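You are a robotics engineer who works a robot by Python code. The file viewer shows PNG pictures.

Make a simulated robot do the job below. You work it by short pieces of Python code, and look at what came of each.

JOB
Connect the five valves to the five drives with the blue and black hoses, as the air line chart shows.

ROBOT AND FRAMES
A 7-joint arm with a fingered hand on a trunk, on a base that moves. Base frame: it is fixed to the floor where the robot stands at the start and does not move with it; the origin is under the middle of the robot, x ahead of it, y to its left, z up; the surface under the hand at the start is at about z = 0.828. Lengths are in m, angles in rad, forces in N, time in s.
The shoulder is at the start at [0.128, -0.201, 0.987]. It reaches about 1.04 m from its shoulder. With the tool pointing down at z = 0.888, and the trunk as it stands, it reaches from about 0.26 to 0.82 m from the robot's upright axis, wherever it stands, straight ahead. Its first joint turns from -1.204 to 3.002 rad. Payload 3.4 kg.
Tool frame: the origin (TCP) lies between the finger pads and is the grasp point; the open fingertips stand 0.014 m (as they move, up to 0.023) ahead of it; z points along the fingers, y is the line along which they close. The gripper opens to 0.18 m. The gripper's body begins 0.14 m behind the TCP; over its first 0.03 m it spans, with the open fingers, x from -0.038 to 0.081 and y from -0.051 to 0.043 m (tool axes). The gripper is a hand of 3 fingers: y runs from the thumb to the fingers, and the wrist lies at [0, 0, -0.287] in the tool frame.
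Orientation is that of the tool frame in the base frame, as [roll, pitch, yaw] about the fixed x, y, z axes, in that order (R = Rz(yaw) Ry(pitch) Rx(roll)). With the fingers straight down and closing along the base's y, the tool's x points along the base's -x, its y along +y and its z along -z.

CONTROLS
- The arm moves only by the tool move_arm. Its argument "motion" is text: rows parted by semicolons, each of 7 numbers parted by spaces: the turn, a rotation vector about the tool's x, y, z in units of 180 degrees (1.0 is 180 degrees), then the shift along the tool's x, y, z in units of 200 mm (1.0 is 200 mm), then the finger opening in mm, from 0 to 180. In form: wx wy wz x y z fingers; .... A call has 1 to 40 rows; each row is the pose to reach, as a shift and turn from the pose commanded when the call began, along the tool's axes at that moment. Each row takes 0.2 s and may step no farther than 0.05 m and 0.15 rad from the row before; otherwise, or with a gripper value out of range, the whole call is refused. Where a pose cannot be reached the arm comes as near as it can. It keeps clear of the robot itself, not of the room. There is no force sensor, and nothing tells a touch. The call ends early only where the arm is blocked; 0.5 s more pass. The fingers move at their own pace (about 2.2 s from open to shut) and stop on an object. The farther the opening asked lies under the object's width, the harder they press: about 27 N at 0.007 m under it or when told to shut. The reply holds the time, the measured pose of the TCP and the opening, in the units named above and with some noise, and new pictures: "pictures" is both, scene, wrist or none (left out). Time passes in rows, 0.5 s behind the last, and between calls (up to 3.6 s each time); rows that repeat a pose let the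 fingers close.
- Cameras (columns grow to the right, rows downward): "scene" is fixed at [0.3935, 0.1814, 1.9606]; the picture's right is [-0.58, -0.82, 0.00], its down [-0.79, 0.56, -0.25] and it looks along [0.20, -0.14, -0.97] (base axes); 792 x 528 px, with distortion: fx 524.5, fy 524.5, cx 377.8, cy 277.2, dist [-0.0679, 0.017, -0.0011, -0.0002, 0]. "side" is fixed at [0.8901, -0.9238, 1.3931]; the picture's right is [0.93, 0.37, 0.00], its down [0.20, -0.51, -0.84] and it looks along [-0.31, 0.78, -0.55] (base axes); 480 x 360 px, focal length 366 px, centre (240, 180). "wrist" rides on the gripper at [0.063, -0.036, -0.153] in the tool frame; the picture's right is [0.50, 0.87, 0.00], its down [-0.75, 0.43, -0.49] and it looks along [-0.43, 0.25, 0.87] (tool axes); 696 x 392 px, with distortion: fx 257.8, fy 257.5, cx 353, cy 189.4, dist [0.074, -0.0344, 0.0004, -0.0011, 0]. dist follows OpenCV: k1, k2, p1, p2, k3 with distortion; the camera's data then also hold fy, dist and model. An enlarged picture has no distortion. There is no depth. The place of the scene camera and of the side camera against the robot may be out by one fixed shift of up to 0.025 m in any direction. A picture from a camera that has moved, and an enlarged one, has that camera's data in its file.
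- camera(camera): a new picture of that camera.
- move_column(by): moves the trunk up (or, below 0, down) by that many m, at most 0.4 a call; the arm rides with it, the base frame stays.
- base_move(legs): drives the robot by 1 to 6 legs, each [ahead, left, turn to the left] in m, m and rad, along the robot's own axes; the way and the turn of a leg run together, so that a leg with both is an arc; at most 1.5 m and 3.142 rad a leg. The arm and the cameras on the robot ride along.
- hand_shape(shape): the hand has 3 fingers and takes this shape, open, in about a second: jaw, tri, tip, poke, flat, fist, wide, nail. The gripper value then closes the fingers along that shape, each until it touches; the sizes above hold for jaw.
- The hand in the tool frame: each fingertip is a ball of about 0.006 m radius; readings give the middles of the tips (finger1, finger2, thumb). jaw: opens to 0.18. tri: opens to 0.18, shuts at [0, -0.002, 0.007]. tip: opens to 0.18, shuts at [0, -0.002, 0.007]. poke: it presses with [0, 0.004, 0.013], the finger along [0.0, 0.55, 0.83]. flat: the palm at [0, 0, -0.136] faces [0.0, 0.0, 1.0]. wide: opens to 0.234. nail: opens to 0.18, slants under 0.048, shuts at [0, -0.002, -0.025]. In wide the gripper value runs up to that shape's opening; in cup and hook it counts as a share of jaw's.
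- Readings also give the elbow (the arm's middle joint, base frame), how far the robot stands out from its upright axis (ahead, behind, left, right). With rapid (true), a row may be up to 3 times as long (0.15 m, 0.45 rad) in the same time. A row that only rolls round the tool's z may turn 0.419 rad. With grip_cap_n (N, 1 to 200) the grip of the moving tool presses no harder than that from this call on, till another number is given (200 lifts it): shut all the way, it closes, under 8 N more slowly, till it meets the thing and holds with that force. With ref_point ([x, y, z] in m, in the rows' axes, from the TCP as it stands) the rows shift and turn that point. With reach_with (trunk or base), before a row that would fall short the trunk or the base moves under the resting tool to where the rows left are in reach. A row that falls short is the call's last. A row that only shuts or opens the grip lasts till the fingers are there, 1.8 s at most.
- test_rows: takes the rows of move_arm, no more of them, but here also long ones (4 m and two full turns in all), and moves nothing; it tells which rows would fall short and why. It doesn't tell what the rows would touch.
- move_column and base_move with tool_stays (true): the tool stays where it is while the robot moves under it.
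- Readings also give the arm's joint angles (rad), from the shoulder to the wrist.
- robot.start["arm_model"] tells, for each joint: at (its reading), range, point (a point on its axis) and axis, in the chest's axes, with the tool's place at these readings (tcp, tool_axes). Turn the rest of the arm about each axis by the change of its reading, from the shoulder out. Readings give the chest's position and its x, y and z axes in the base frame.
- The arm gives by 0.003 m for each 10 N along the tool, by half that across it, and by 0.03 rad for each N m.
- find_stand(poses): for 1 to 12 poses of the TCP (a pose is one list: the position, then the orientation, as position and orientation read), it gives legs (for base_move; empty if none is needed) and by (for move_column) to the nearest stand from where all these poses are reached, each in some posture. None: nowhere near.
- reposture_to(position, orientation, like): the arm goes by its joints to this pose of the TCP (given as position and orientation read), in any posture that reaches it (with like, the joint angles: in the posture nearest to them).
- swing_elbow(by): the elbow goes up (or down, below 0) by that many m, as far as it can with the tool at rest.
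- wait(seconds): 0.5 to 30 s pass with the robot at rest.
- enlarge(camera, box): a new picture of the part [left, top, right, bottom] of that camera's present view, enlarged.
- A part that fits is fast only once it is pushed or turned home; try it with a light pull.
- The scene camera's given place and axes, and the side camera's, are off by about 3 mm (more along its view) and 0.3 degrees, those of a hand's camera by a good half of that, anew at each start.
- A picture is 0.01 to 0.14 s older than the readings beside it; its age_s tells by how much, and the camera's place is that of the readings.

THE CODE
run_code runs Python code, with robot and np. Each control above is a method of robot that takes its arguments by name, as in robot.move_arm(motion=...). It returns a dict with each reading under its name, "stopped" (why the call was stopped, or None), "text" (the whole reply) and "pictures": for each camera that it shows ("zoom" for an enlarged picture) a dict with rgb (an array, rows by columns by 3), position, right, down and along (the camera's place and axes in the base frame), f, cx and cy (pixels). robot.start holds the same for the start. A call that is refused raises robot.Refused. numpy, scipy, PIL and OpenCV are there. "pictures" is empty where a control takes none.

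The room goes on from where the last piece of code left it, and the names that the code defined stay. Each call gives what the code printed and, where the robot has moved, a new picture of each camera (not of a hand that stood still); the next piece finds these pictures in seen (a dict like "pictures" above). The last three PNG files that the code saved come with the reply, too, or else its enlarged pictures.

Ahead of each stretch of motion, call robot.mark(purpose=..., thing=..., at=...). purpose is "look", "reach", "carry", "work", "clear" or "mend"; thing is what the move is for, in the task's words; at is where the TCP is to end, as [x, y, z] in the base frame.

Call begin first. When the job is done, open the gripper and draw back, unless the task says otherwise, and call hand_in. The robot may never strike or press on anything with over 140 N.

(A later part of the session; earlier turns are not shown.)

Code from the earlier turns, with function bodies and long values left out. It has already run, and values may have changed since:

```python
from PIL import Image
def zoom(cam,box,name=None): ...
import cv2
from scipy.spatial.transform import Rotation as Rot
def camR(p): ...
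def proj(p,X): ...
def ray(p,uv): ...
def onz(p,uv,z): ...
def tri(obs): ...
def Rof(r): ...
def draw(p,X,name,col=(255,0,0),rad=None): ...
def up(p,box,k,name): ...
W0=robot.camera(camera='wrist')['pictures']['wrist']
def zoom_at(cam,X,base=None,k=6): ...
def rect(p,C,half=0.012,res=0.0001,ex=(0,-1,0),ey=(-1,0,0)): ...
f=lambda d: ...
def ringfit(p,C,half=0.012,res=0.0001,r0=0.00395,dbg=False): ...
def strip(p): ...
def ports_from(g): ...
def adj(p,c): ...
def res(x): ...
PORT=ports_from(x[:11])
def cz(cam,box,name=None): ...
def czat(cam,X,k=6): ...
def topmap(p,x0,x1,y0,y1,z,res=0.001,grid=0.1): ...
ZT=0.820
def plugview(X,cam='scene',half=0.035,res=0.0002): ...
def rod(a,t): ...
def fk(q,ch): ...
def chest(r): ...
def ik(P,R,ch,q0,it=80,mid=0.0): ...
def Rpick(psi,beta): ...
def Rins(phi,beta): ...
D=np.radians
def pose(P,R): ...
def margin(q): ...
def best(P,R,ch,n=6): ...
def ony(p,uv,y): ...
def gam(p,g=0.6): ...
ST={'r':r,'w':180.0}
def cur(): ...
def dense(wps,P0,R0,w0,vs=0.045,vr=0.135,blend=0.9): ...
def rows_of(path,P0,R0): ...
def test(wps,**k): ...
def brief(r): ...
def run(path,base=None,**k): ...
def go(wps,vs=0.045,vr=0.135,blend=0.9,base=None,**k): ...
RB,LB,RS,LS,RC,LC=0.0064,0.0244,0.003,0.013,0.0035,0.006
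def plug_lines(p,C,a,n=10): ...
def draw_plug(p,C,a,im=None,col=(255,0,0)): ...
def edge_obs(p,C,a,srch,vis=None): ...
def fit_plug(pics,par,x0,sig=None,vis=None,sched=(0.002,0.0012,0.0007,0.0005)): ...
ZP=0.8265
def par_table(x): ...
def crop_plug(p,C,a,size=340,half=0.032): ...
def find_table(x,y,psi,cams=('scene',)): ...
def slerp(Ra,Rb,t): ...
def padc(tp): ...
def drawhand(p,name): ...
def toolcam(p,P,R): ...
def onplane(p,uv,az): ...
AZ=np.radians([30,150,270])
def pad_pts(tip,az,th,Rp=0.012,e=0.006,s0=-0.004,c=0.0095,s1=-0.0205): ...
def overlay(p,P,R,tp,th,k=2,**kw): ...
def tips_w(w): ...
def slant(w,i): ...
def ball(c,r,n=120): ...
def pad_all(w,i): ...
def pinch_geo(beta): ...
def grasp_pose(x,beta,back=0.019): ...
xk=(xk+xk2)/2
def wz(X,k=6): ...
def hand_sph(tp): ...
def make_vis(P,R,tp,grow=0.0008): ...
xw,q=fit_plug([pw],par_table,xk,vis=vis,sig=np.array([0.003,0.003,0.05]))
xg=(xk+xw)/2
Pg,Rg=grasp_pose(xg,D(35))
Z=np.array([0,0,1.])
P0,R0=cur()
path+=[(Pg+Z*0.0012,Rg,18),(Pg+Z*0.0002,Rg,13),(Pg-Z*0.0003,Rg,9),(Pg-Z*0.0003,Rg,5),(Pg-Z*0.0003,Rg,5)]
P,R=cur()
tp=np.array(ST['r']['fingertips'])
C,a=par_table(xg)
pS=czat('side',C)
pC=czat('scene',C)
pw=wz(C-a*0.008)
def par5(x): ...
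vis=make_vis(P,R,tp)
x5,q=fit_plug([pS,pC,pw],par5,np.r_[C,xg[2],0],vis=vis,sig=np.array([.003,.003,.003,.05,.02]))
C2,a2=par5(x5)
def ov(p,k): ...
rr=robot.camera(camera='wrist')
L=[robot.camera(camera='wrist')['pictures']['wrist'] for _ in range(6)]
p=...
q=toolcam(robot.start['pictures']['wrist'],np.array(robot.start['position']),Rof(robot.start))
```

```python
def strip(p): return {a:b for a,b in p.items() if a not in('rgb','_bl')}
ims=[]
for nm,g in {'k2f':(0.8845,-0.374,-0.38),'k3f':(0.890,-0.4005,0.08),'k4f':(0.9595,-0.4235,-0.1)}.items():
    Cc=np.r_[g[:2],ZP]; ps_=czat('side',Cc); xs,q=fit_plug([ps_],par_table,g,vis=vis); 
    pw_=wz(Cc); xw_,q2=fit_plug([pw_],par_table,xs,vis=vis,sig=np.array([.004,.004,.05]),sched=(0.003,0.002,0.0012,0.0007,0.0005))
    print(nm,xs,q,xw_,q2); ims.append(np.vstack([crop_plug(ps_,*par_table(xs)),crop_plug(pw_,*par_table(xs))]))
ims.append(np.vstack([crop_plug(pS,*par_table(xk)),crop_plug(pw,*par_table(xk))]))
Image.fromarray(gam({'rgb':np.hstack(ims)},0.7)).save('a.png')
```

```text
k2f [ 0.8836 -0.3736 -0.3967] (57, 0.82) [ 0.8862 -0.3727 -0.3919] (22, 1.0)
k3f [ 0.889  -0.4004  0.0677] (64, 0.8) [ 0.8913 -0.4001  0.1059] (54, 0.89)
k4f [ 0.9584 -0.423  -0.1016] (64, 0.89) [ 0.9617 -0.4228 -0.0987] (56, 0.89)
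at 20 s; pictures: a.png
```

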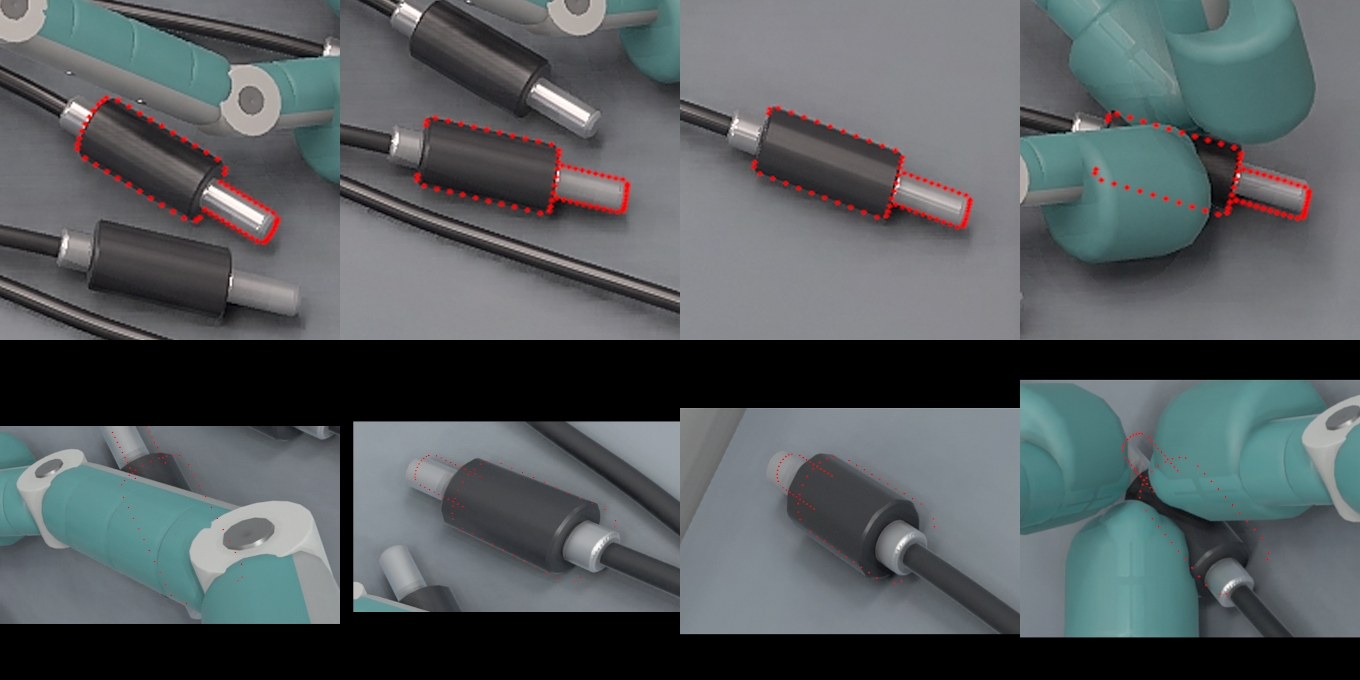

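```python
CAMT=np.array([0.063,-0.036,-0.153]); LOG=[]
def cmd(): return ST['cmd']
def run(path,quiet=False,**k):
    P0,R0=ST['cmd']; k.setdefault('pictures','wrist')
    while path:
        part,path=path[:40],path[40:]
        r=robot.move_arm(motion=rows_of(part,P0,R0),**k); ST['r']=r; ST['w']=part[-1][2]; P0,R0=part[-1][:2]; ST['cmd']=(np.array(P0),R0)
        P,R=cur(); e=np.linalg.norm(P-P0); er=Rot.from_matrix(R.T@R0).magnitude()
        if r['stopped'] or e>0.01 or er>0.05:
            print('!!! SHORT/STOPPED',r['text']); ST['cmd']=(P,R); ST['bad']=True; return r
    pc=r['pictures']['wrist']; Pc=pc['position']-R0@CAMT
    LOG.append(dict(cmd=(P0,R0),meas=(P,R),cam=strip(pc),r={a:b for a,b in r.items() if a!='pictures'}))
    brief(r); print(' err mm',np.round((P-P0)*1000,1),'cam',np.round((Pc-P0)*1000,1),'rad',np.round(Rot.from_matrix(R@R0.T).as_rotvec(),4)); return r
def plan(wps,**k): P0,R0=ST['cmd']; return dense(wps,P0,R0,ST['w'],**k)
def go(wps,vs=0.045,vr=0.135,blend=0.9,**k): return run(plan(wps,vs=vs,vr=vr,blend=blend),**k)
def test(path):
    t=robot.test_rows(motion=rows_of(path[:40],*ST['cmd']))['text']; print(len(path),'rows:',t.split('fingertips at')[0]); return t
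print(L[0]['position']-cmd()[1]@CAMT-cmd()[0])
def grasp_pose(x,beta,back=0.017,h=0.0063):
    C,a=par_table(x); R=Rpick(x[2],beta); M=C-a*back; M[2]=ZT+h
    return M-R@np.array([0,0.00715,0.0068]),R
Pg2,Rg2=grasp_pose(xg,D(35)); print(Pg2,cmd()[0])
Pc,Rc=cmd()
robot.mark(purpose='mend',thing='black hose',at=list(map(float,Pg2)))
r=run([(Pc,Rc,24),(Pc*0.6+Pg2*0.4,Rg2,24),(Pg2+Z*0.003,Rg2,24),(Pg2+Z*0.002,Rg2,24)])
def ovl(p,P,R,tp,k=2,plug=None):
    im=p['rgb'] if plug is None else draw_plug(p,*plug); im=cv2.resize(im,None,fx=k,fy=k,interpolation=cv2.INTER_CUBIC)
    for i in range(3):
        w=(np.linalg.norm(tp[i][:2])-0.006)*2000
        X=np.vstack([pad_pts(tp[i],AZ[i],slant(w,i),Rp=0.0117,s0=-0.0035),ball(tp[i],0.006)])@R.T+P
        u=(proj(p,X)+0.5)*k-0.5; cv2.polylines(im,[cv2.convexHull((u*16).astype(np.int32))],True,(255,255,0),1,cv2.LINE_AA,4)
    return im
Pc,Rc=cmd(); C,a=par_table(xk)
Image.fromarray(ovl(czat('side',C),Pc,Rc,tips_w(24))).save('a.png'); Image.fromarray(wz(C-a*0.008)['rgb']).save('b.png')
```

```text
[ 0.0021 -0.0014  0.001 ]
[ 0.9233 -0.3356  0.8361] [ 0.923  -0.3356  0.8441]
t 21.5 pos [0.9236, -0.3346, 0.8415] ori [-2.186, -0.004, -1.607] w 0.0232 stopped None
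 tips [[0.015, 0.0047, 0.0059], [-0.015, 0.009, 0.0073], [-0.0002, -0.0181, 0.0063]] 
 q [1.557, 1.194, -2.028, 1.326, -2.26, 0.175, 0.873] elbow [0.3988, -0.3687, 1.2165] chest [0.2099, 0.1724, 1.2401]
 err mm [0.3 1.  3.4] cam [0.7 1.4 4. ] rad [-0.0038  0.0045  0.0011]
at 22 s; pictures: scene, wrist, side, a.png, b.png
```

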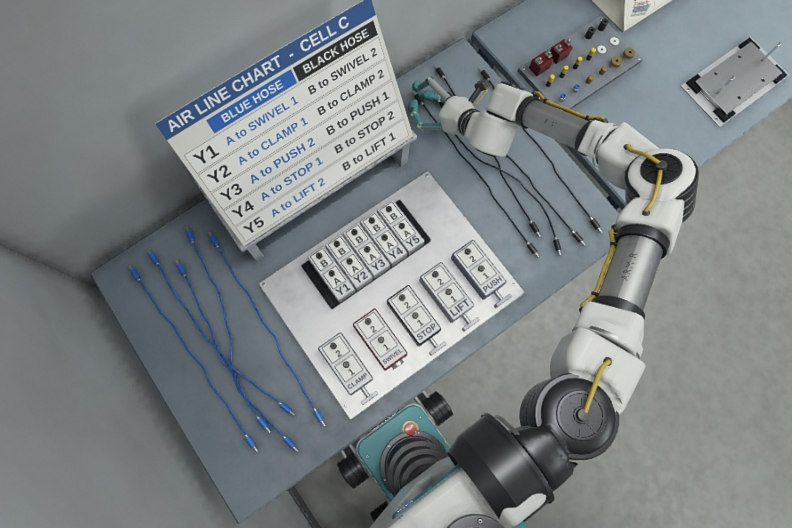

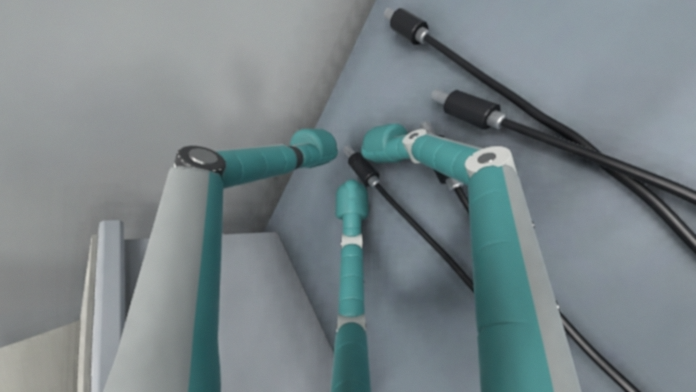

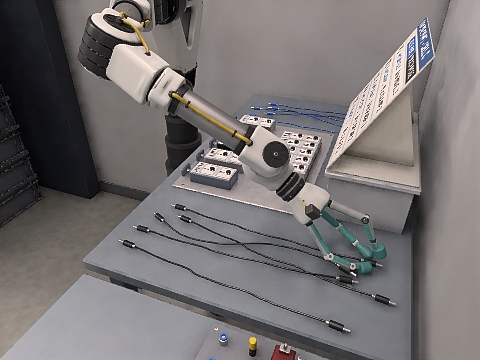

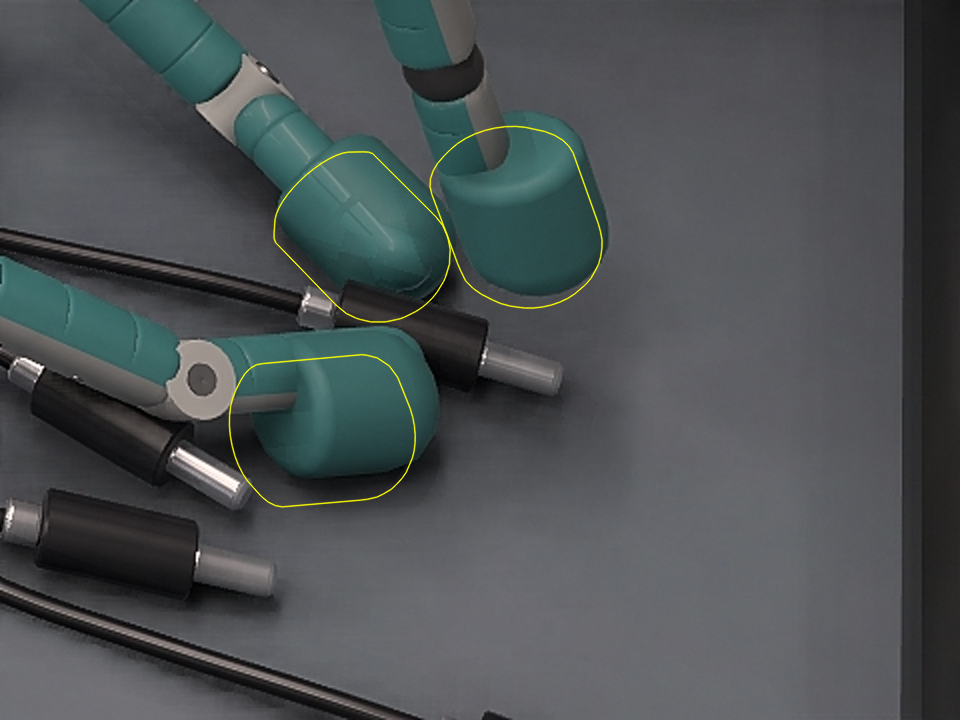

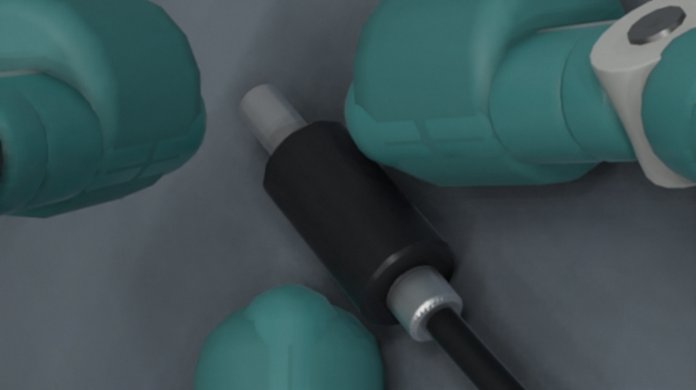

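```python
def finger_sph(w,tp=None):
    tp=tips_w(w) if tp is None else tp; S=[]
    for i in range(3):
        th=slant(min(w,60),i); er=np.array([np.cos(AZ[i]),np.sin(AZ[i]),0]); ez=np.array([0,0,1.])
        d=-np.sin(th)*er+np.cos(th)*ez; t=np.array(tp[i])
        S+=[(t+s*d,0.006,i) for s in np.linspace(0,-0.037,13)]
        j3=t-0.037*d; j1=er*0.033+ez*-0.138; L1,L2=0.073,0.052; v=j3-j1; L=np.linalg.norm(v); v/=L; aa=(L1**2-L2**2+L*L)/(2*L); hh=np.sqrt(max(L1**2-aa*aa,0)); nn=er-(er@v)*v; nn/=np.linalg.norm(nn); j2=j1+v*aa+nn*hh
        S+=[(j3+(j2-j3)*s,0.007,i) for s in np.linspace(0,1,16)]+[(j2+(j1-j2)*s,0.008,i) for s in np.linspace(0,1,16)]
    return np.array([s[0] for s in S]),np.array([s[1] for s in S])
def d_cyl(X,C,a,t0,t1,rad):
    v=X-C; t=v@a; d=np.linalg.norm(v-t[:,None]*a,axis=1)-rad; e=np.maximum(t0-t,t-t1)
    return np.hypot(np.maximum(d,0),np.maximum(e,0))+np.minimum(np.maximum(d,e),0)
def d_plug(X,C,a): return np.minimum(np.minimum(d_cyl(X,C,a,-LB,0,RB),d_cyl(X,C,a,0,LS,RS)),d_cyl(X,C,a,-LB-LC,-LB,RC))
def clear_plug(P,R,w,x):
    S,rr=finger_sph(w); return float((d_plug(S@R.T+P,*par_table(x))-rr).min())
k2f=np.array([0.8836,-0.3736,-0.3967]); k3f=np.array([0.889,-0.4004,0.07])
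print('now',clear_plug(cmd()[0]+Z*0.0035,cmd()[1],24,k2f), finger_sph(28)[0][[12,28]])
for bb in (35,40,45,50):
    for back in (0.017,0.014,0.011):
        P_,R_=grasp_pose(xk,D(bb),back); print(bb,back,[round(1000*clear_plug(P_,R_,w,k2f),1) for w in (21,16)])
Image.fromarray(wz(np.r_[k2f[:2],ZP],4)['rgb']).save('a.png')
print(find_table(*k2f,cams=('side',))[:2])
```

```text
now -0.003193007979240648 [[ 0.0388  0.0224 -0.0207]
 [ 0.0522  0.0302 -0.0703]]
35 0.017 [-6.9, -5.4]
35 0.014 [-6.2, -4.9]
35 0.011 [-5.6, -4.2]
40 0.017 [-4.7, -3.2]
40 0.014 [-4.0, -2.6]
40 0.011 [-3.3, -1.8]
45 0.017 [-2.7, -1.3]
45 0.014 [-2.0, -0.6]
45 0.011 [-1.0, 0.4]
50 0.017 [-0.4, 0.7]
50 0.014 [0.1, 1.3]
50 0.011 [1.2, 2.6]
(array([ 0.884 , -0.3726, -0.3989]), (63, 0.76))
at 22 s; pictures: a.png
```

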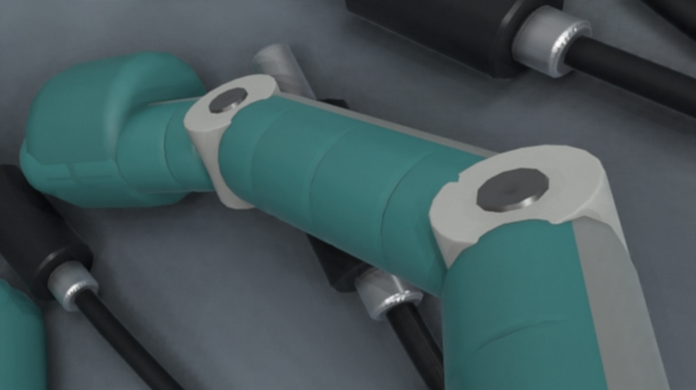

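```python
Pg,Rg=grasp_pose(xk,D(50),0.015); Pc,Rc=cmd()
robot.mark(purpose='reach',thing='black hose',at=list(map(float,Pg)))
path=[(Pc*0.7+Pg*0.3+Z*0.005,slerp(Rc,Rg,0.3),24),(Pc*0.3+Pg*0.7+Z*0.005,slerp(Rc,Rg,0.7),24),(Pg+Z*0.003,Rg,24),(Pg+Z*0.001,Rg,24),(Pg+Z*0.0005,Rg,20),(Pg,Rg,16),(Pg-Z*0.0003,Rg,10),(Pg-Z*0.0003,Rg,10)]
r=run(path)
Pc,Rc=cmd(); C,a=par_table(xk)
Image.fromarray(ovl(czat('side',C),Pc,Rc,np.array(r['fingertips']))).save('a.png'); Image.fromarray(gam(wz(C-a*0.008),0.7)).save('b.png')
```

```text
t 24.4 pos [0.9283, -0.3354, 0.8381] ori [-2.44, 0.003, -1.607] w 0.017 stopped None
 tips [[0.0092, 0.0005, 0.0047], [-0.0077, 0.0001, 0.0036], [0.0007, -0.0011, 0.0]] 
 q [1.672, 1.105, -2.211, 1.166, -1.323, 0.347, 0.044] elbow [0.4293, -0.354, 1.2304] chest [0.2127, 0.1724, 1.2382]
 err mm [1.2 0.4 2.3] cam [2.1 0.2 0.5] rad [ 0.0029 -0.0036  0.004 ]
at 24 s; pictures: scene, wrist, side, a.png, b.png
```

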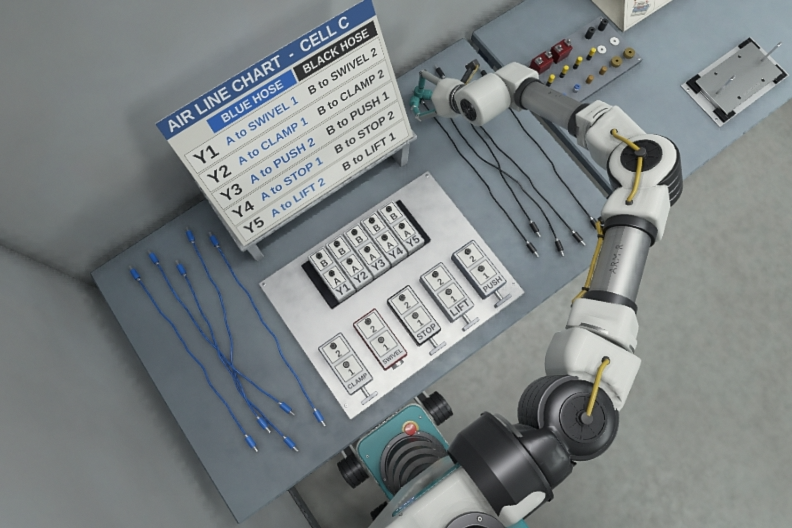

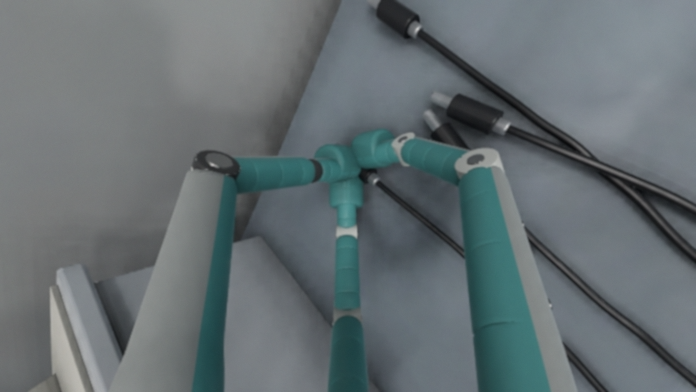

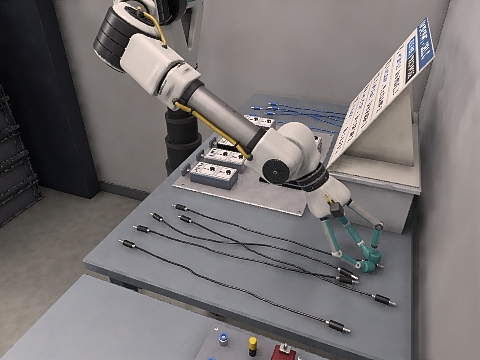

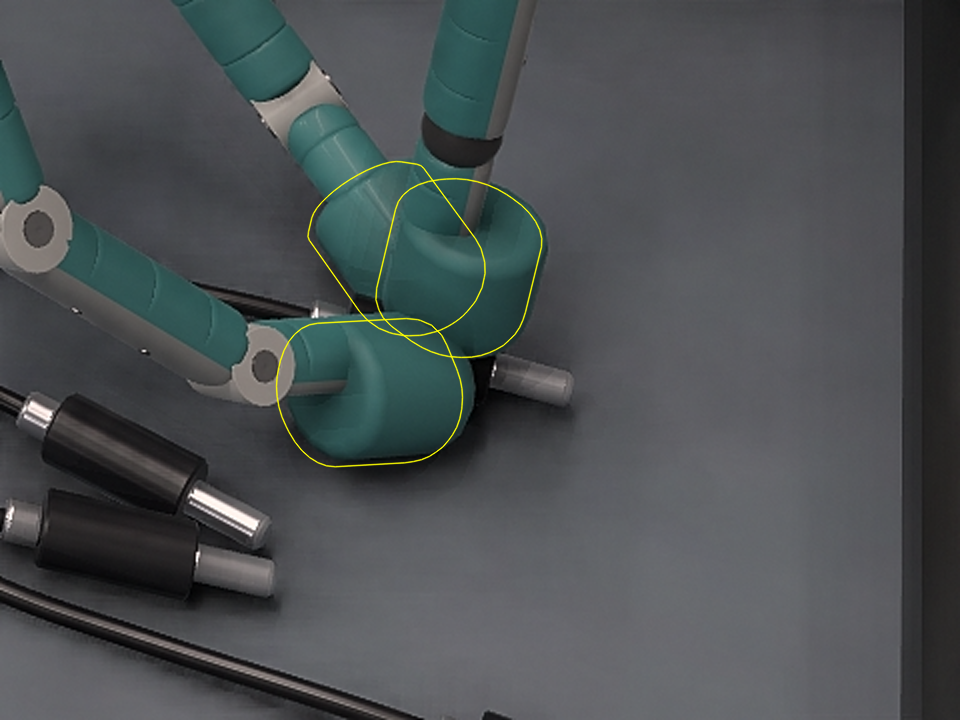

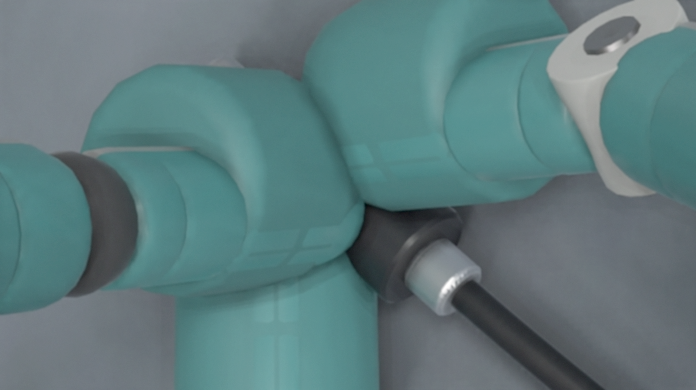

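```python
P,R=cmd(); vis=make_vis(P,R,np.array(ST['r']['fingertips']))
pS=czat('side',par_table(xk)[0]); pC=czat('scene',par_table(xk)[0])
x1,q=fit_plug([pS],par_table,xk+[0.002,0,0],vis=vis,sig=np.array([.003,.003,.05])); print(x1,q)
k2n,q=fit_plug([pS],par_table,[0.888,-0.381,-0.36],vis=vis,sched=(0.003,0.002,0.0012,0.0007,0.0005)); print(k2n,q)
Image.fromarray(np.hstack([crop_plug(pS,*par_table(x1)),crop_plug(pS,*par_table(k2n))])).save('a.png')
for bb in (30,35,40,45):
    P_,R_=grasp_pose(x1,D(bb),0.015); print(bb,[round(1000*clear_plug(P_,R_,w,k2n),1) for w in (21,16)],[round(1000*clear_plug(P_,R_,w,k3f),1) for w in (21,16)])
```

```text
[ 0.9304 -0.3375 -0.0155] (41, 0.9)
[ 0.8875 -0.3817 -0.3193] (63, 0.76)
30 [-6.6, -5.2] [10.3, 11.9]
35 [-3.7, -2.3] [12.0, 13.5]
40 [-1.3, 0.2] [13.2, 14.7]
45 [0.7, 2.2] [14.1, 15.5]
at 24 s; pictures: a.png
```

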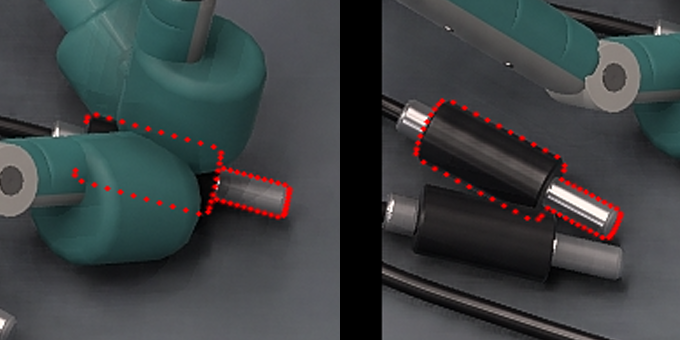

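```python
x1=np.array([0.9304,-0.3372,-0.025])
Pg,Rg=grasp_pose(x1,D(44),0.015); Pg=Pg-[0.001,0,0]; Pc,Rc=cmd()
robot.mark(purpose='mend',thing='black hose',at=list(map(float,Pg)))
r=run([(Pc+Z*0.001,Rc,23),(Pg+Z*0.0015,Rg,23),(Pg+Z*0.0003,Rg,23),(Pg-Z*0.0007,Rg,13.5),(Pg-Z*0.0007,Rg,13.5),(Pg-Z*0.0007,Rg,13.5)],grip_cap_n=5)
def look(name='a.png'):
    Pc,Rc=cmd(); X=Pc+Rc@np.array([0,0.005,0.01]); tp=np.array(ST['r']['fingertips'])
    Image.fromarray(ovl(czat('side',X),Pc,Rc,tp)).save('a.png'); Image.fromarray(gam(wz(X),0.7)).save('b.png'); Image.fromarray(gam(czat('scene',X),0.7)).save('c.png')
look()
```

```text
t 27.4 pos [0.9275, -0.3372, 0.8361] ori [-2.34, 0.003, -1.586] w 0.013 stopped None
 tips [[0.0111, 0.0059, 0.0062], [-0.0109, 0.0047, 0.0073], [0.0001, -0.0132, 0.0079]] 
 q [1.627, 1.147, -2.194, 1.206, -1.342, 0.206, 0.023] elbow [0.4138, -0.3619, 1.221] chest [0.2125, 0.1726, 1.2382]
 err mm [ 0.8 -0.1  0.6] cam [ 1.9 -0.4 -0.2] rad [0.003  0.0012 0.0098]
at 27 s; pictures: scene, wrist, side, a.png, b.png, c.png
```

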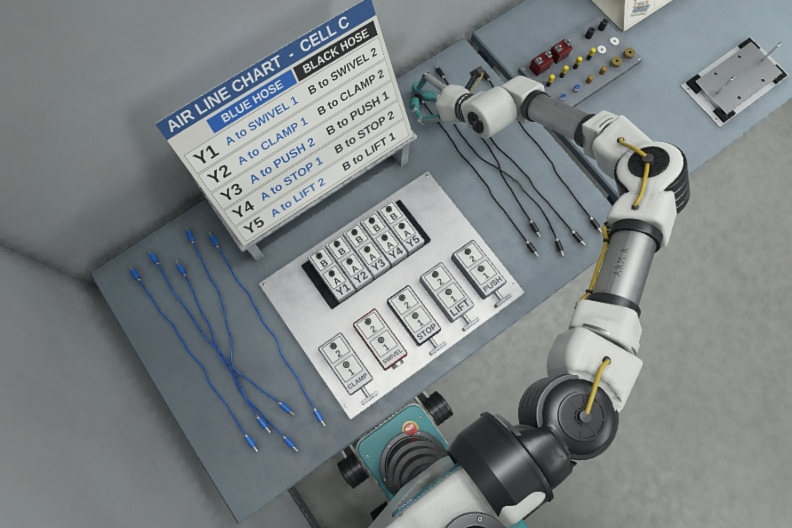

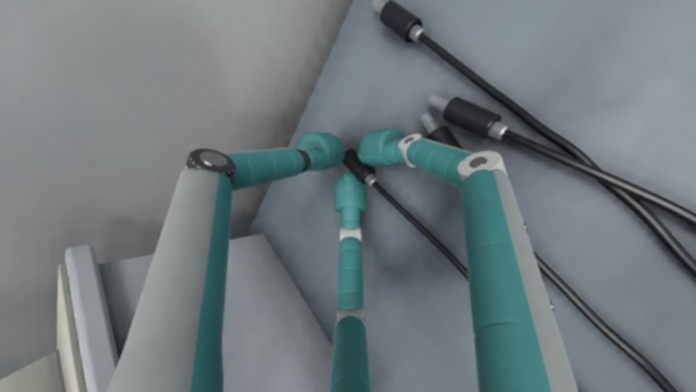

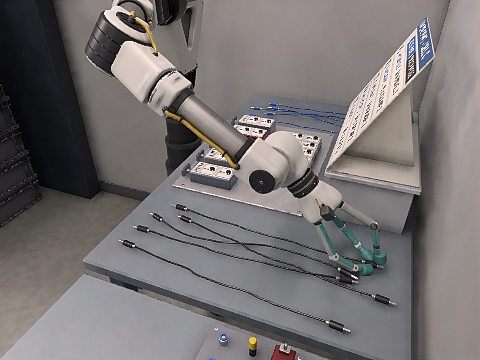

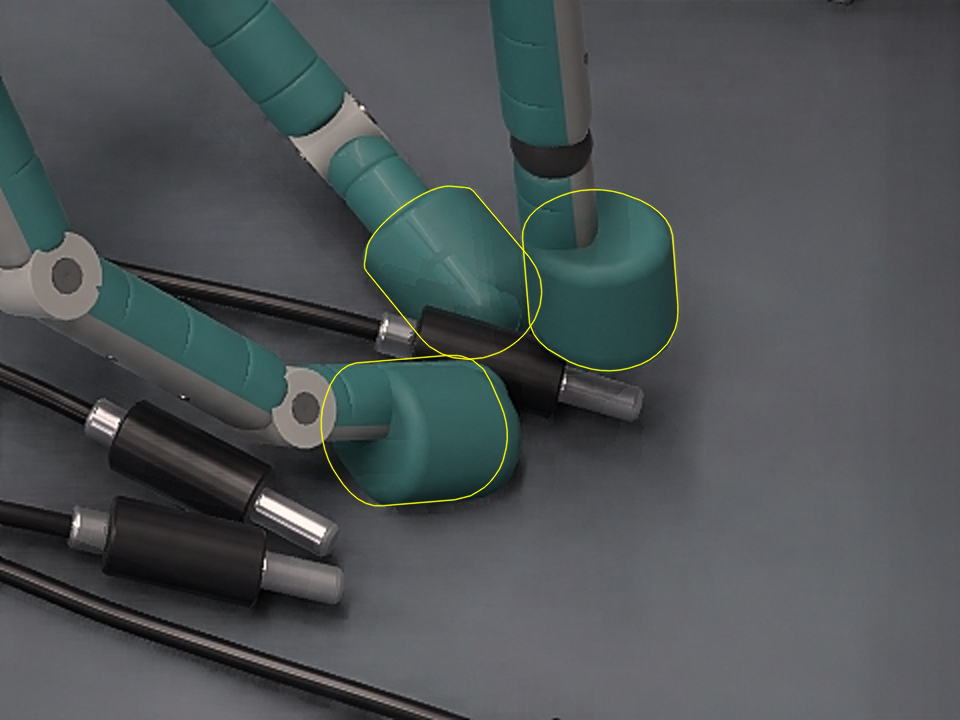

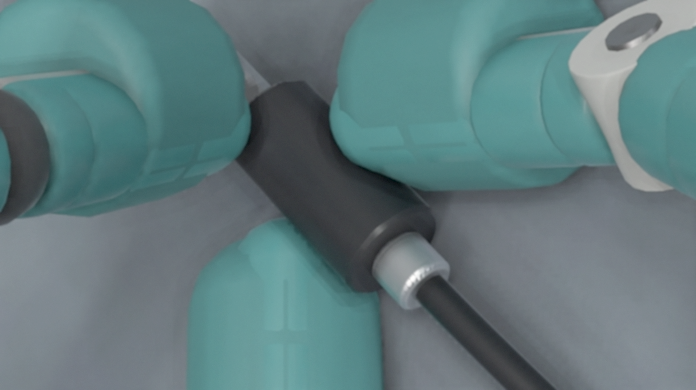

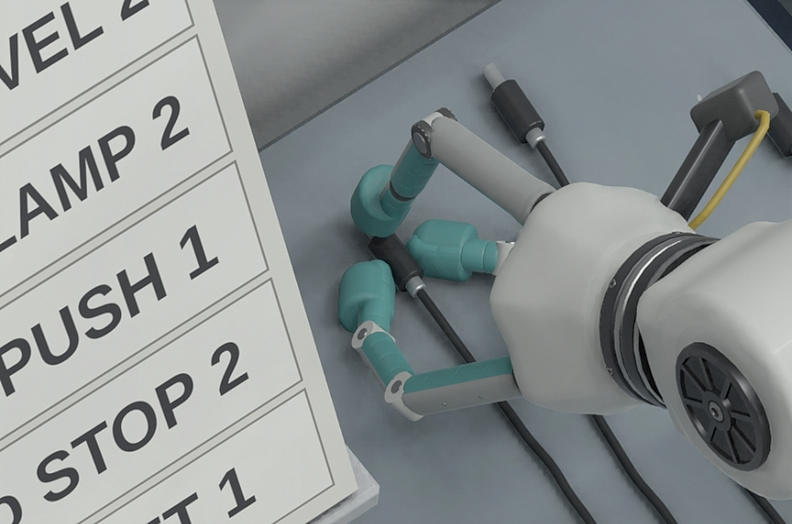

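```python
Pc,Rc=cmd()
robot.mark(purpose='carry',thing='black hose',at=list(map(float,Pc+Z*0.02)))
r=run([(Pc+Z*0.002,Rc,13.5),(Pc+Z*0.007,Rc,13.5),(Pc+Z*0.014,Rc,13.5),(Pc+Z*0.02,Rc,13.5)])
look()
```

```text
t 29.6 pos [0.9267, -0.3372, 0.8549] ori [-2.341, 0.003, -1.586] w 0.0133 stopped None
 tips [[0.012, 0.0063, 0.0076], [-0.0122, 0.0069, 0.0067], [0.0001, -0.0132, 0.0079]] 
 q [1.691, 1.168, -2.211, 1.241, -1.403, 0.248, 0.08] elbow [0.4075, -0.3648, 1.2341] chest [0.2132, 0.1719, 1.2381]
 err mm [ 0.  -0.1 -0.6] cam [ 1.5 -0.6 -0. ] rad [0.003  0.0022 0.0098]
at 30 s; pictures: scene, wrist, side, a.png, b.png, c.png
```

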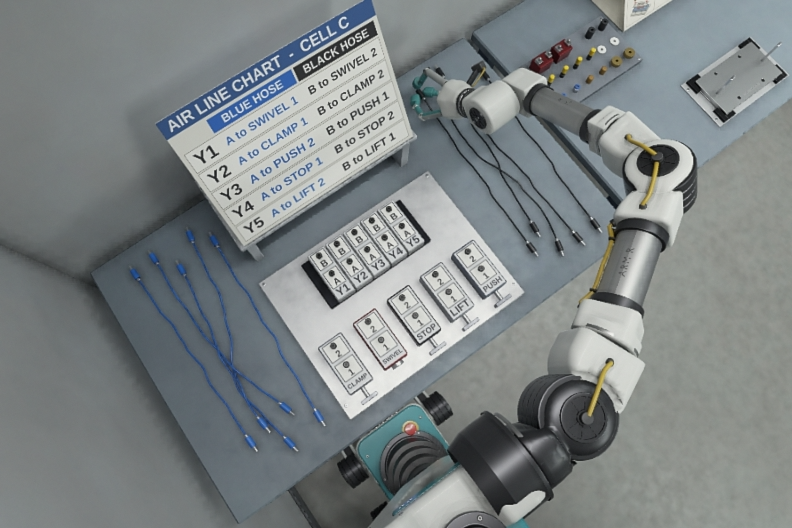

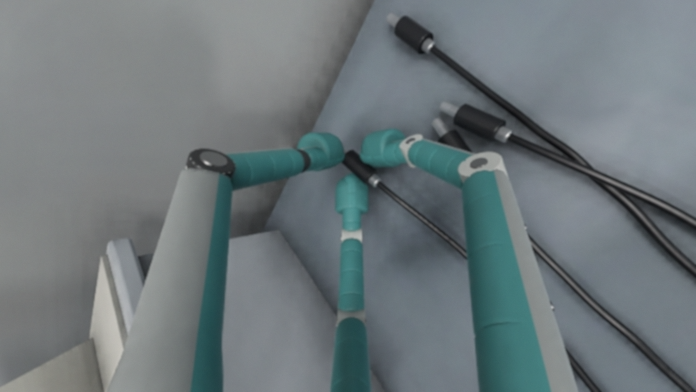

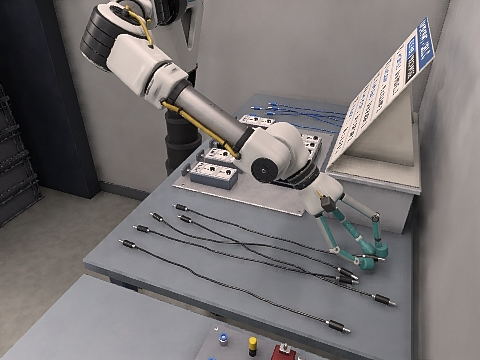

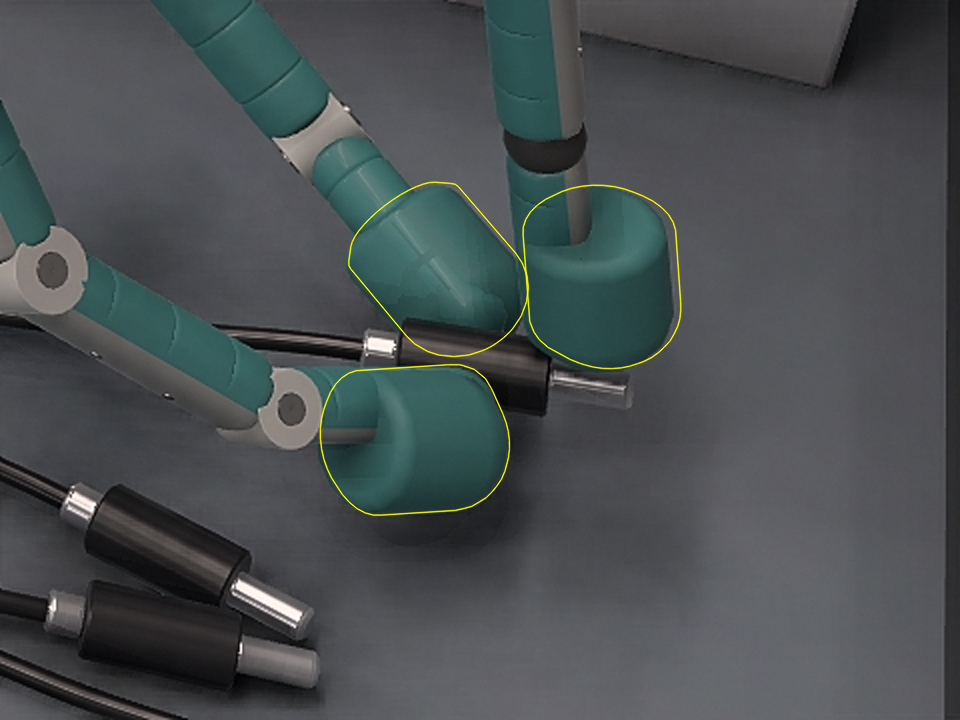

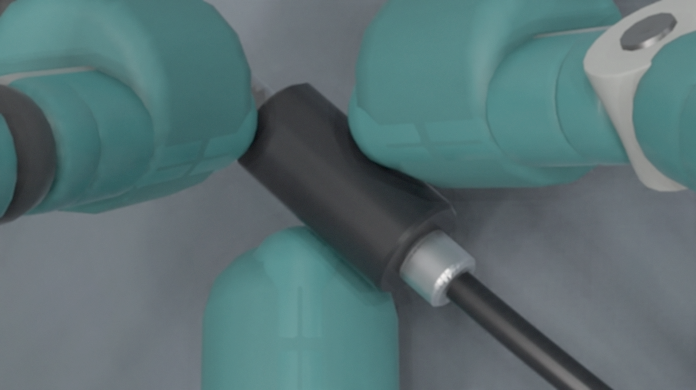

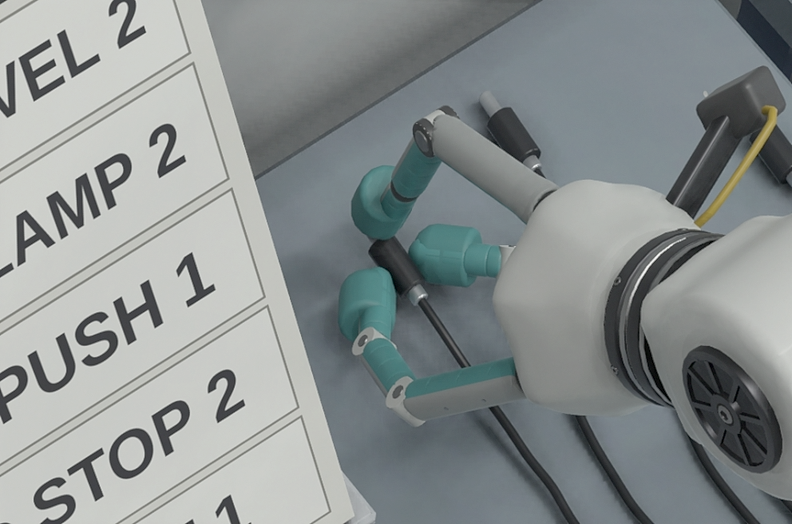

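```python
Rs_=[camR(l['cam'])@l['meas'][1] for l in LOG]+[camR(robot.start['pictures']['wrist'])@Rof(robot.start)]
for M in Rs_: print(M.ravel())
for l in LOG: print(l['meas'][1].T@(l['cam']['position']-l['meas'][0]))
u,_,vt=np.linalg.svd(np.mean(Rs_,0)); CAMR=u@vt
WC={'pos':CAMT.copy(),'R':CAMR.copy()}
def wtool(p):
    q=dict(p); q['position']=WC['pos']; q['right'],q['down'],q['along']=WC['R']; return q
def wworld(p,P,R):
    q=dict(p); q['position']=P+R@WC['pos']; q['right'],q['down'],q['along']=WC['R']@R.T; return q
WBASE=wtool(strip(W0)); WBASE['rgb']=W0['rgb']
def wzt(Xt,k=6): return wtool(zoom_at('wrist',np.array(Xt),WBASE,k))
pt=wzt([0,0.005,0.008]); tp=np.array(ST['r']['fingertips'])
im=cv2.resize(gam(pt,0.7),None,fx=2,fy=2,interpolation=cv2.INTER_CUBIC)
for t in tp:
    u=(proj(pt,ball(t,0.006,600))+0.5)*2-0.5; cv2.polylines(im,[cv2.convexHull((u*16).astype(np.int32))],True,(255,0,0),1,cv2.LINE_AA,4)
Image.fromarray(im).save('a.png')
```

```text
[ 0.5013  0.8653  0.0032 -0.7528  0.4379 -0.4914 -0.4266  0.2439  0.8709]
[ 0.4999  0.8661 -0.     -0.754   0.4351 -0.4921 -0.4262  0.246   0.8705]
[ 0.4991  0.8665  0.0023 -0.7534  0.4353 -0.4929 -0.4281  0.2443  0.8701]
[ 0.4997  0.8662  0.0023 -0.7539  0.4363 -0.4912 -0.4265  0.2437  0.8711]
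[ 0.4992  0.8665  0.0003 -0.7534  0.4342 -0.4938 -0.428   0.2463  0.8696]
[ 0.063  -0.0357 -0.1531]
[ 0.0625 -0.0361 -0.1512]
[ 0.0621 -0.0357 -0.1522]
[ 0.0623 -0.0368 -0.1529]
at 30 s; pictures: a.png
```

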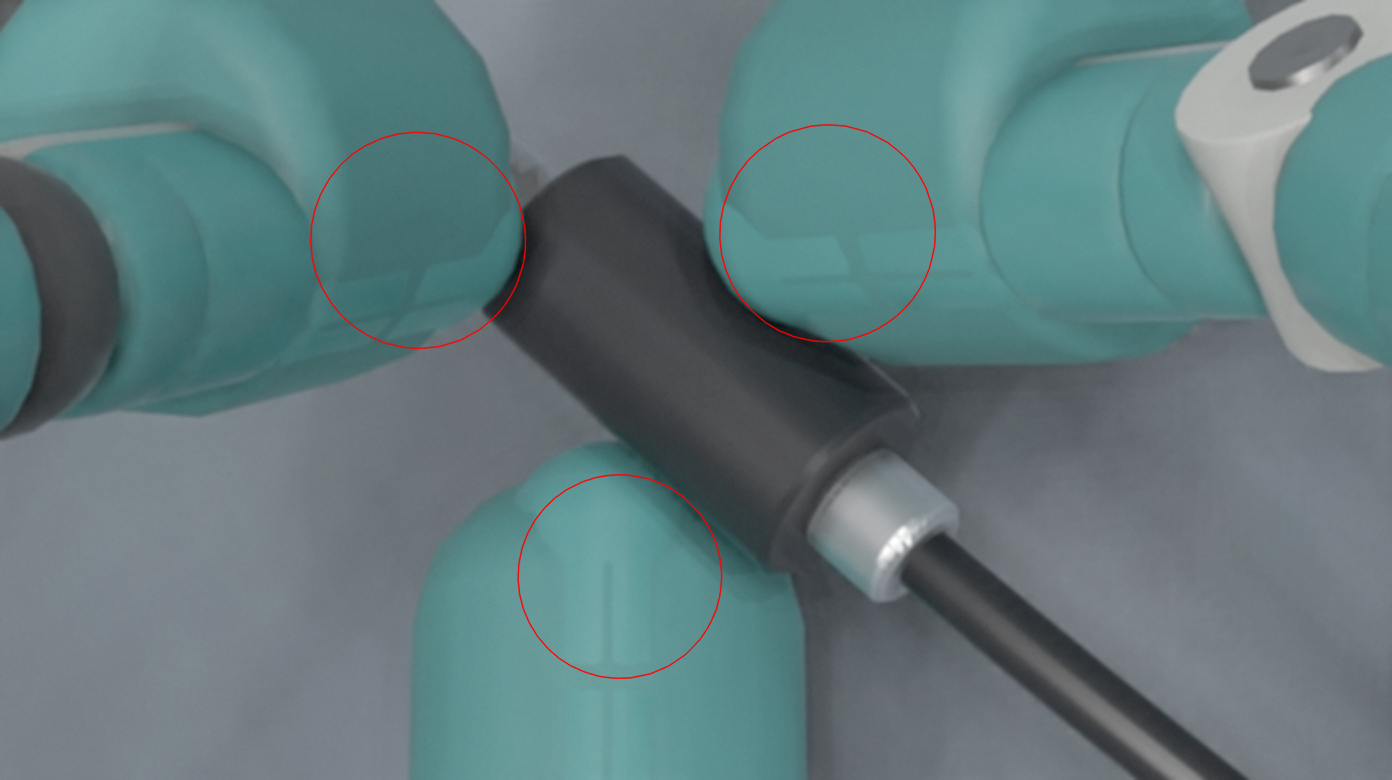

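```python
def par_hand(x):
    # x: pinch point (3), tilt beta, side angle, pinch-to-front distance
    a=np.array([np.sin(x[4]),-np.sin(x[3])*np.cos(x[4]),np.cos(x[3])*np.cos(x[4])]); return np.array(x[:3])+a*x[5],a
def fit_hand(beta0,back0,cams=(),side0=0.0,show=True):
    tp=np.array(ST['r']['fingertips']); M=(tp[0]+tp[1])/2; P,R=hand_pose()
    pics=[wzt(M+[0,-0.003,0.006])]+[toolcam(czat(c,P+R@M),P,R) for c in cams]
    vis=make_vis(np.zeros(3),np.eye(3),tp); best=None
    for db in (0,-0.15,0.15):
      for dk in (0,-0.002,0.002):
        x0=np.r_[M,beta0+db,side0,back0+dk]
        x,q=fit_plug(pics,par_hand,x0,vis=vis,sig=np.array([.0008,.001,.001,.3,.1,.006]),sched=(0.003,0.002,0.0012,0.0007,0.0005))
        if best is None or q[0]*q[1]>best[1][0]*best[1][1]: best=(x,q)
    x,q=best; C,a=par_hand(x); print('in hand: M',x[:3],'beta %.1f side %.1f back %.1f'%(np.degrees(x[3]),np.degrees(x[4]),x[5]*1000),q,'tip',C+a*LS)
    if show: Image.fromarray(gam({'rgb':np.hstack([crop_plug(p,C,a,480,0.03) for p in pics])},0.7)).save('a.png')
    return x
def hand_pose():
    l=LOG[-1]; R=slerp(l['cmd'][1],l['meas'][1],0.8); Pc=l['cam']['position']-R@CAMT
    return (l['meas'][0]+Pc+l['cmd'][0]+OFF)/3,R
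OFF=np.array([0.001,-0.0004,0.0])
xh=fit_hand(D(54),0.015,('side','scene'))
Pc,Rc=cmd()
robot.mark(purpose='carry',thing='black hose',at=list(map(float,Pc+Z*0.005)))
r=run([(Pc+Z*0.002,Rc,9),(Pc+Z*0.004,Rc,9),(Pc+Z*0.005,Rc,9)])
xh=fit_hand(D(44),0.015,('side','scene'))
```

```text
in hand: M [0.0008 0.007  0.0086] beta 56.5 side -1.9 back 13.1 (72, 0.67) tip [-0.0001 -0.0148  0.023 ]
t 31.1 pos [0.9266, -0.3385, 0.8605] ori [-2.341, 0.003, -1.586] w 0.0104 stopped None
 tips [[0.0101, 0.0042, 0.0065], [-0.0117, 0.0037, 0.0063], [0.0, -0.0078, 0.006]] 
 q [1.702, 1.173, -2.208, 1.246, -1.408, 0.26, 0.082] elbow [0.4055, -0.3638, 1.2342] chest [0.2137, 0.1711, 1.2394]
 err mm [-0.1 -1.4  0. ] cam [ 0.8 -2.2  0.5] rad [0.003  0.0022 0.0098]
in hand: M [-0.      0.0056  0.007 ] beta 41.7 side 0.6 back 14.4 (53, 0.7) tip [ 0.0003 -0.0126  0.0275]
at 31 s; pictures: scene, wrist, side, a.png
```

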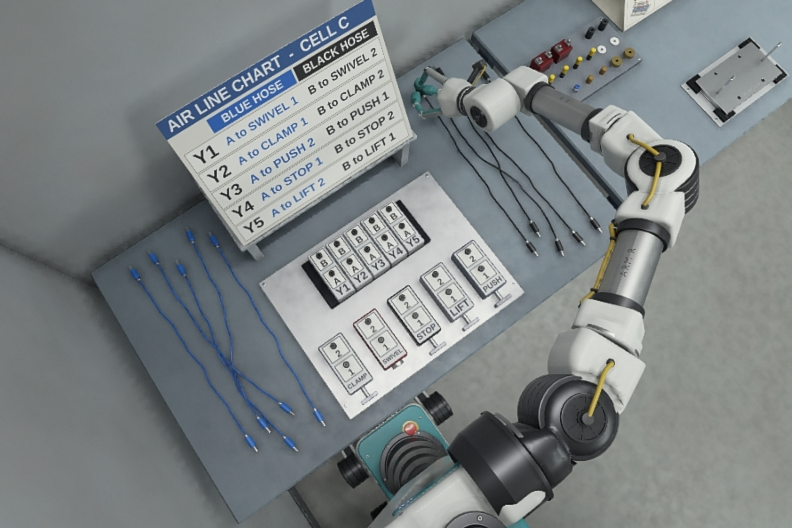

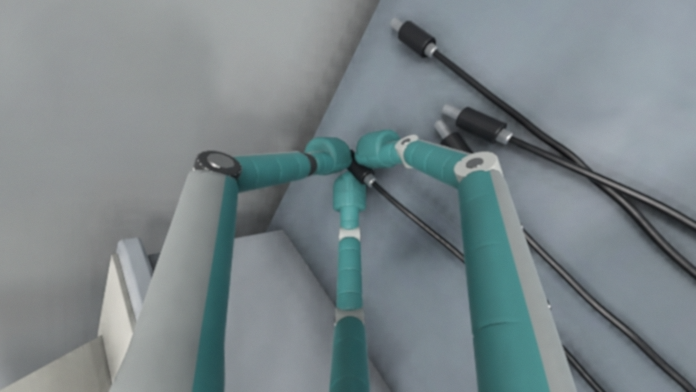

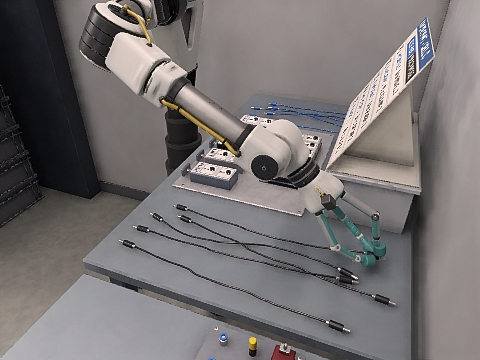

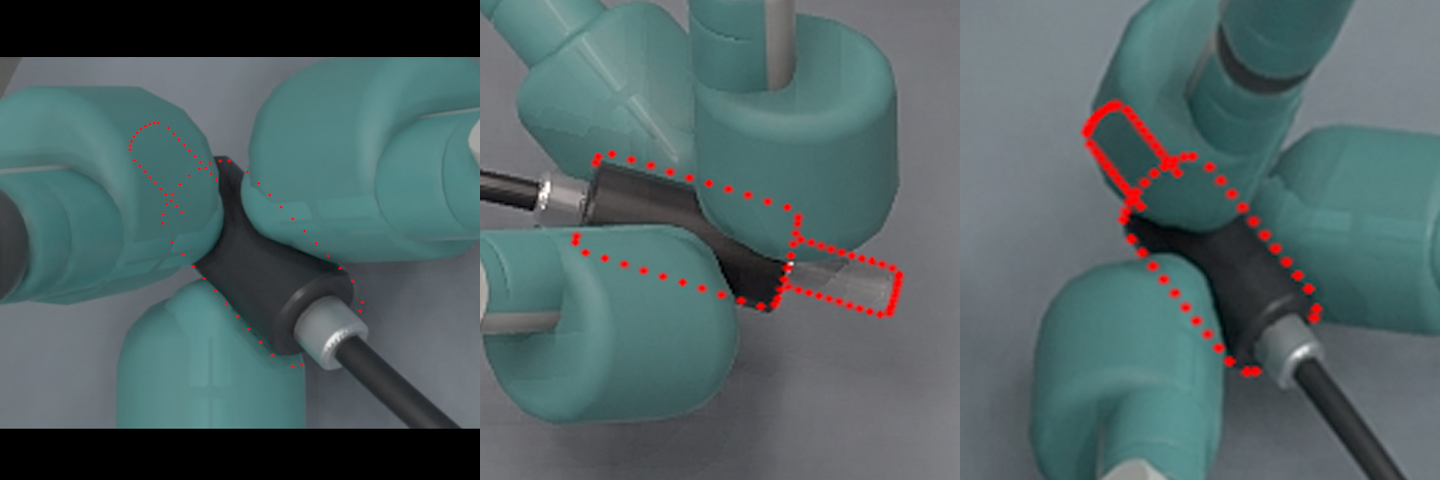

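```python
def ins_pose(xh,port,phi,gap):
    C,a=par_hand(xh); T=C+a*LS
    n=np.array([0,-1.,0]); n=n-a*(n@a); n/=np.linalg.norm(n)
    A=np.array([a,n,np.cross(a,n)]).T; aw=np.array([0,0,-1.]); nw=np.array([np.cos(phi),np.sin(phi),0]); B=np.array([aw,nw,np.cross(aw,nw)]).T
    R=B@A.T; return np.array(port)+Z*gap-R@T-OFF,R
def rollz(R,t): return R@Rot.from_rotvec([0,0,t]).as_matrix()
def swing_roll(Ra,Rb,t,sgn):
    # interpolate tool z directly and the roll about it with a chosen sense
    ax=np.cross(Ra[:,2],Rb[:,2]); an=np.arctan2(np.linalg.norm(ax),Ra[:,2]@Rb[:,2]); ax=ax/max(np.linalg.norm(ax),1e-9)
    Rs=Rot.from_rotvec(ax*an).as_matrix()@Ra; ro=np.arctan2(Rs[:,1]@Rb[:,0],Rs[:,0]@Rb[:,0])
    if sgn and np.sign(ro)!=sgn: ro+=sgn*2*np.pi
    return rollz(Rot.from_rotvec(ax*an*t).as_matrix()@Ra,ro*t)
Pc,Rc=cmd()
for phi in (120,140):
    Pi,Ri=ins_pose(xh,PORT['Y1B'],D(phi),0.012); f=lambda t:swing_roll(Rc,Ri,t,-1)
    wps=[([0.92,-0.338,0.95],f(0.05),9),([0.89,-0.335,1.09],f(0.25),9),([0.78,-0.27,1.08],f(0.5),9),([0.72,-0.05,1.0],f(0.85),9),(Pi+Z*0.03,Ri,9),(Pi,Ri,9,0.5)]
    test(plan(wps))
def simq(path,ch=None,q=None,mid=0.1):
    ch=chest(ST['r']) if ch is None else ch; q=np.array(ST['r']['joint angles']) if q is None else q; out=[]
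    for P,R,w in path:
        q,e=ik(P,R,ch,q,12,mid=mid); out.append(np.r_[q,e,fk(q,ch)[2][3]])
    return np.array(out)
print(np.round(simq(plan(wps))[::3],2))
```

```text
24 rows: every row is in reach

25 rows: every row is in reach

[[ 1.59  1.21 -1.97  1.26 -1.56  0.37  0.12  0.    0.39 -0.37  1.22]
 [ 1.58  1.3  -1.62  1.4  -1.77  0.73 -0.04  0.    0.36 -0.39  1.23]
 [ 1.68  1.34 -1.48  1.53 -1.86  1.03 -0.34  0.    0.35 -0.39  1.25]
 [ 1.72  1.41 -1.47  1.78 -1.97  1.2  -0.53  0.    0.32 -0.4   1.25]
 [ 1.73  1.4  -1.47  2.03 -2.07  1.38 -0.67  0.    0.33 -0.4   1.25]
 [ 1.72  1.18 -1.53  2.17 -2.15  1.59 -0.73  0.    0.4  -0.37  1.26]
 [ 1.87  0.83 -1.81  2.19 -2.12  1.7  -0.71  0.    0.51 -0.29  1.3 ]
 [ 1.94  0.35 -2.02  1.99 -1.95  1.64 -0.71  0.    0.59 -0.13  1.34]
 [ 1.88  0.21 -2.06  1.9  -1.95  1.62 -0.73  0.    0.6  -0.08  1.32]]
at 31 s; pictures: scene, wrist, side
```

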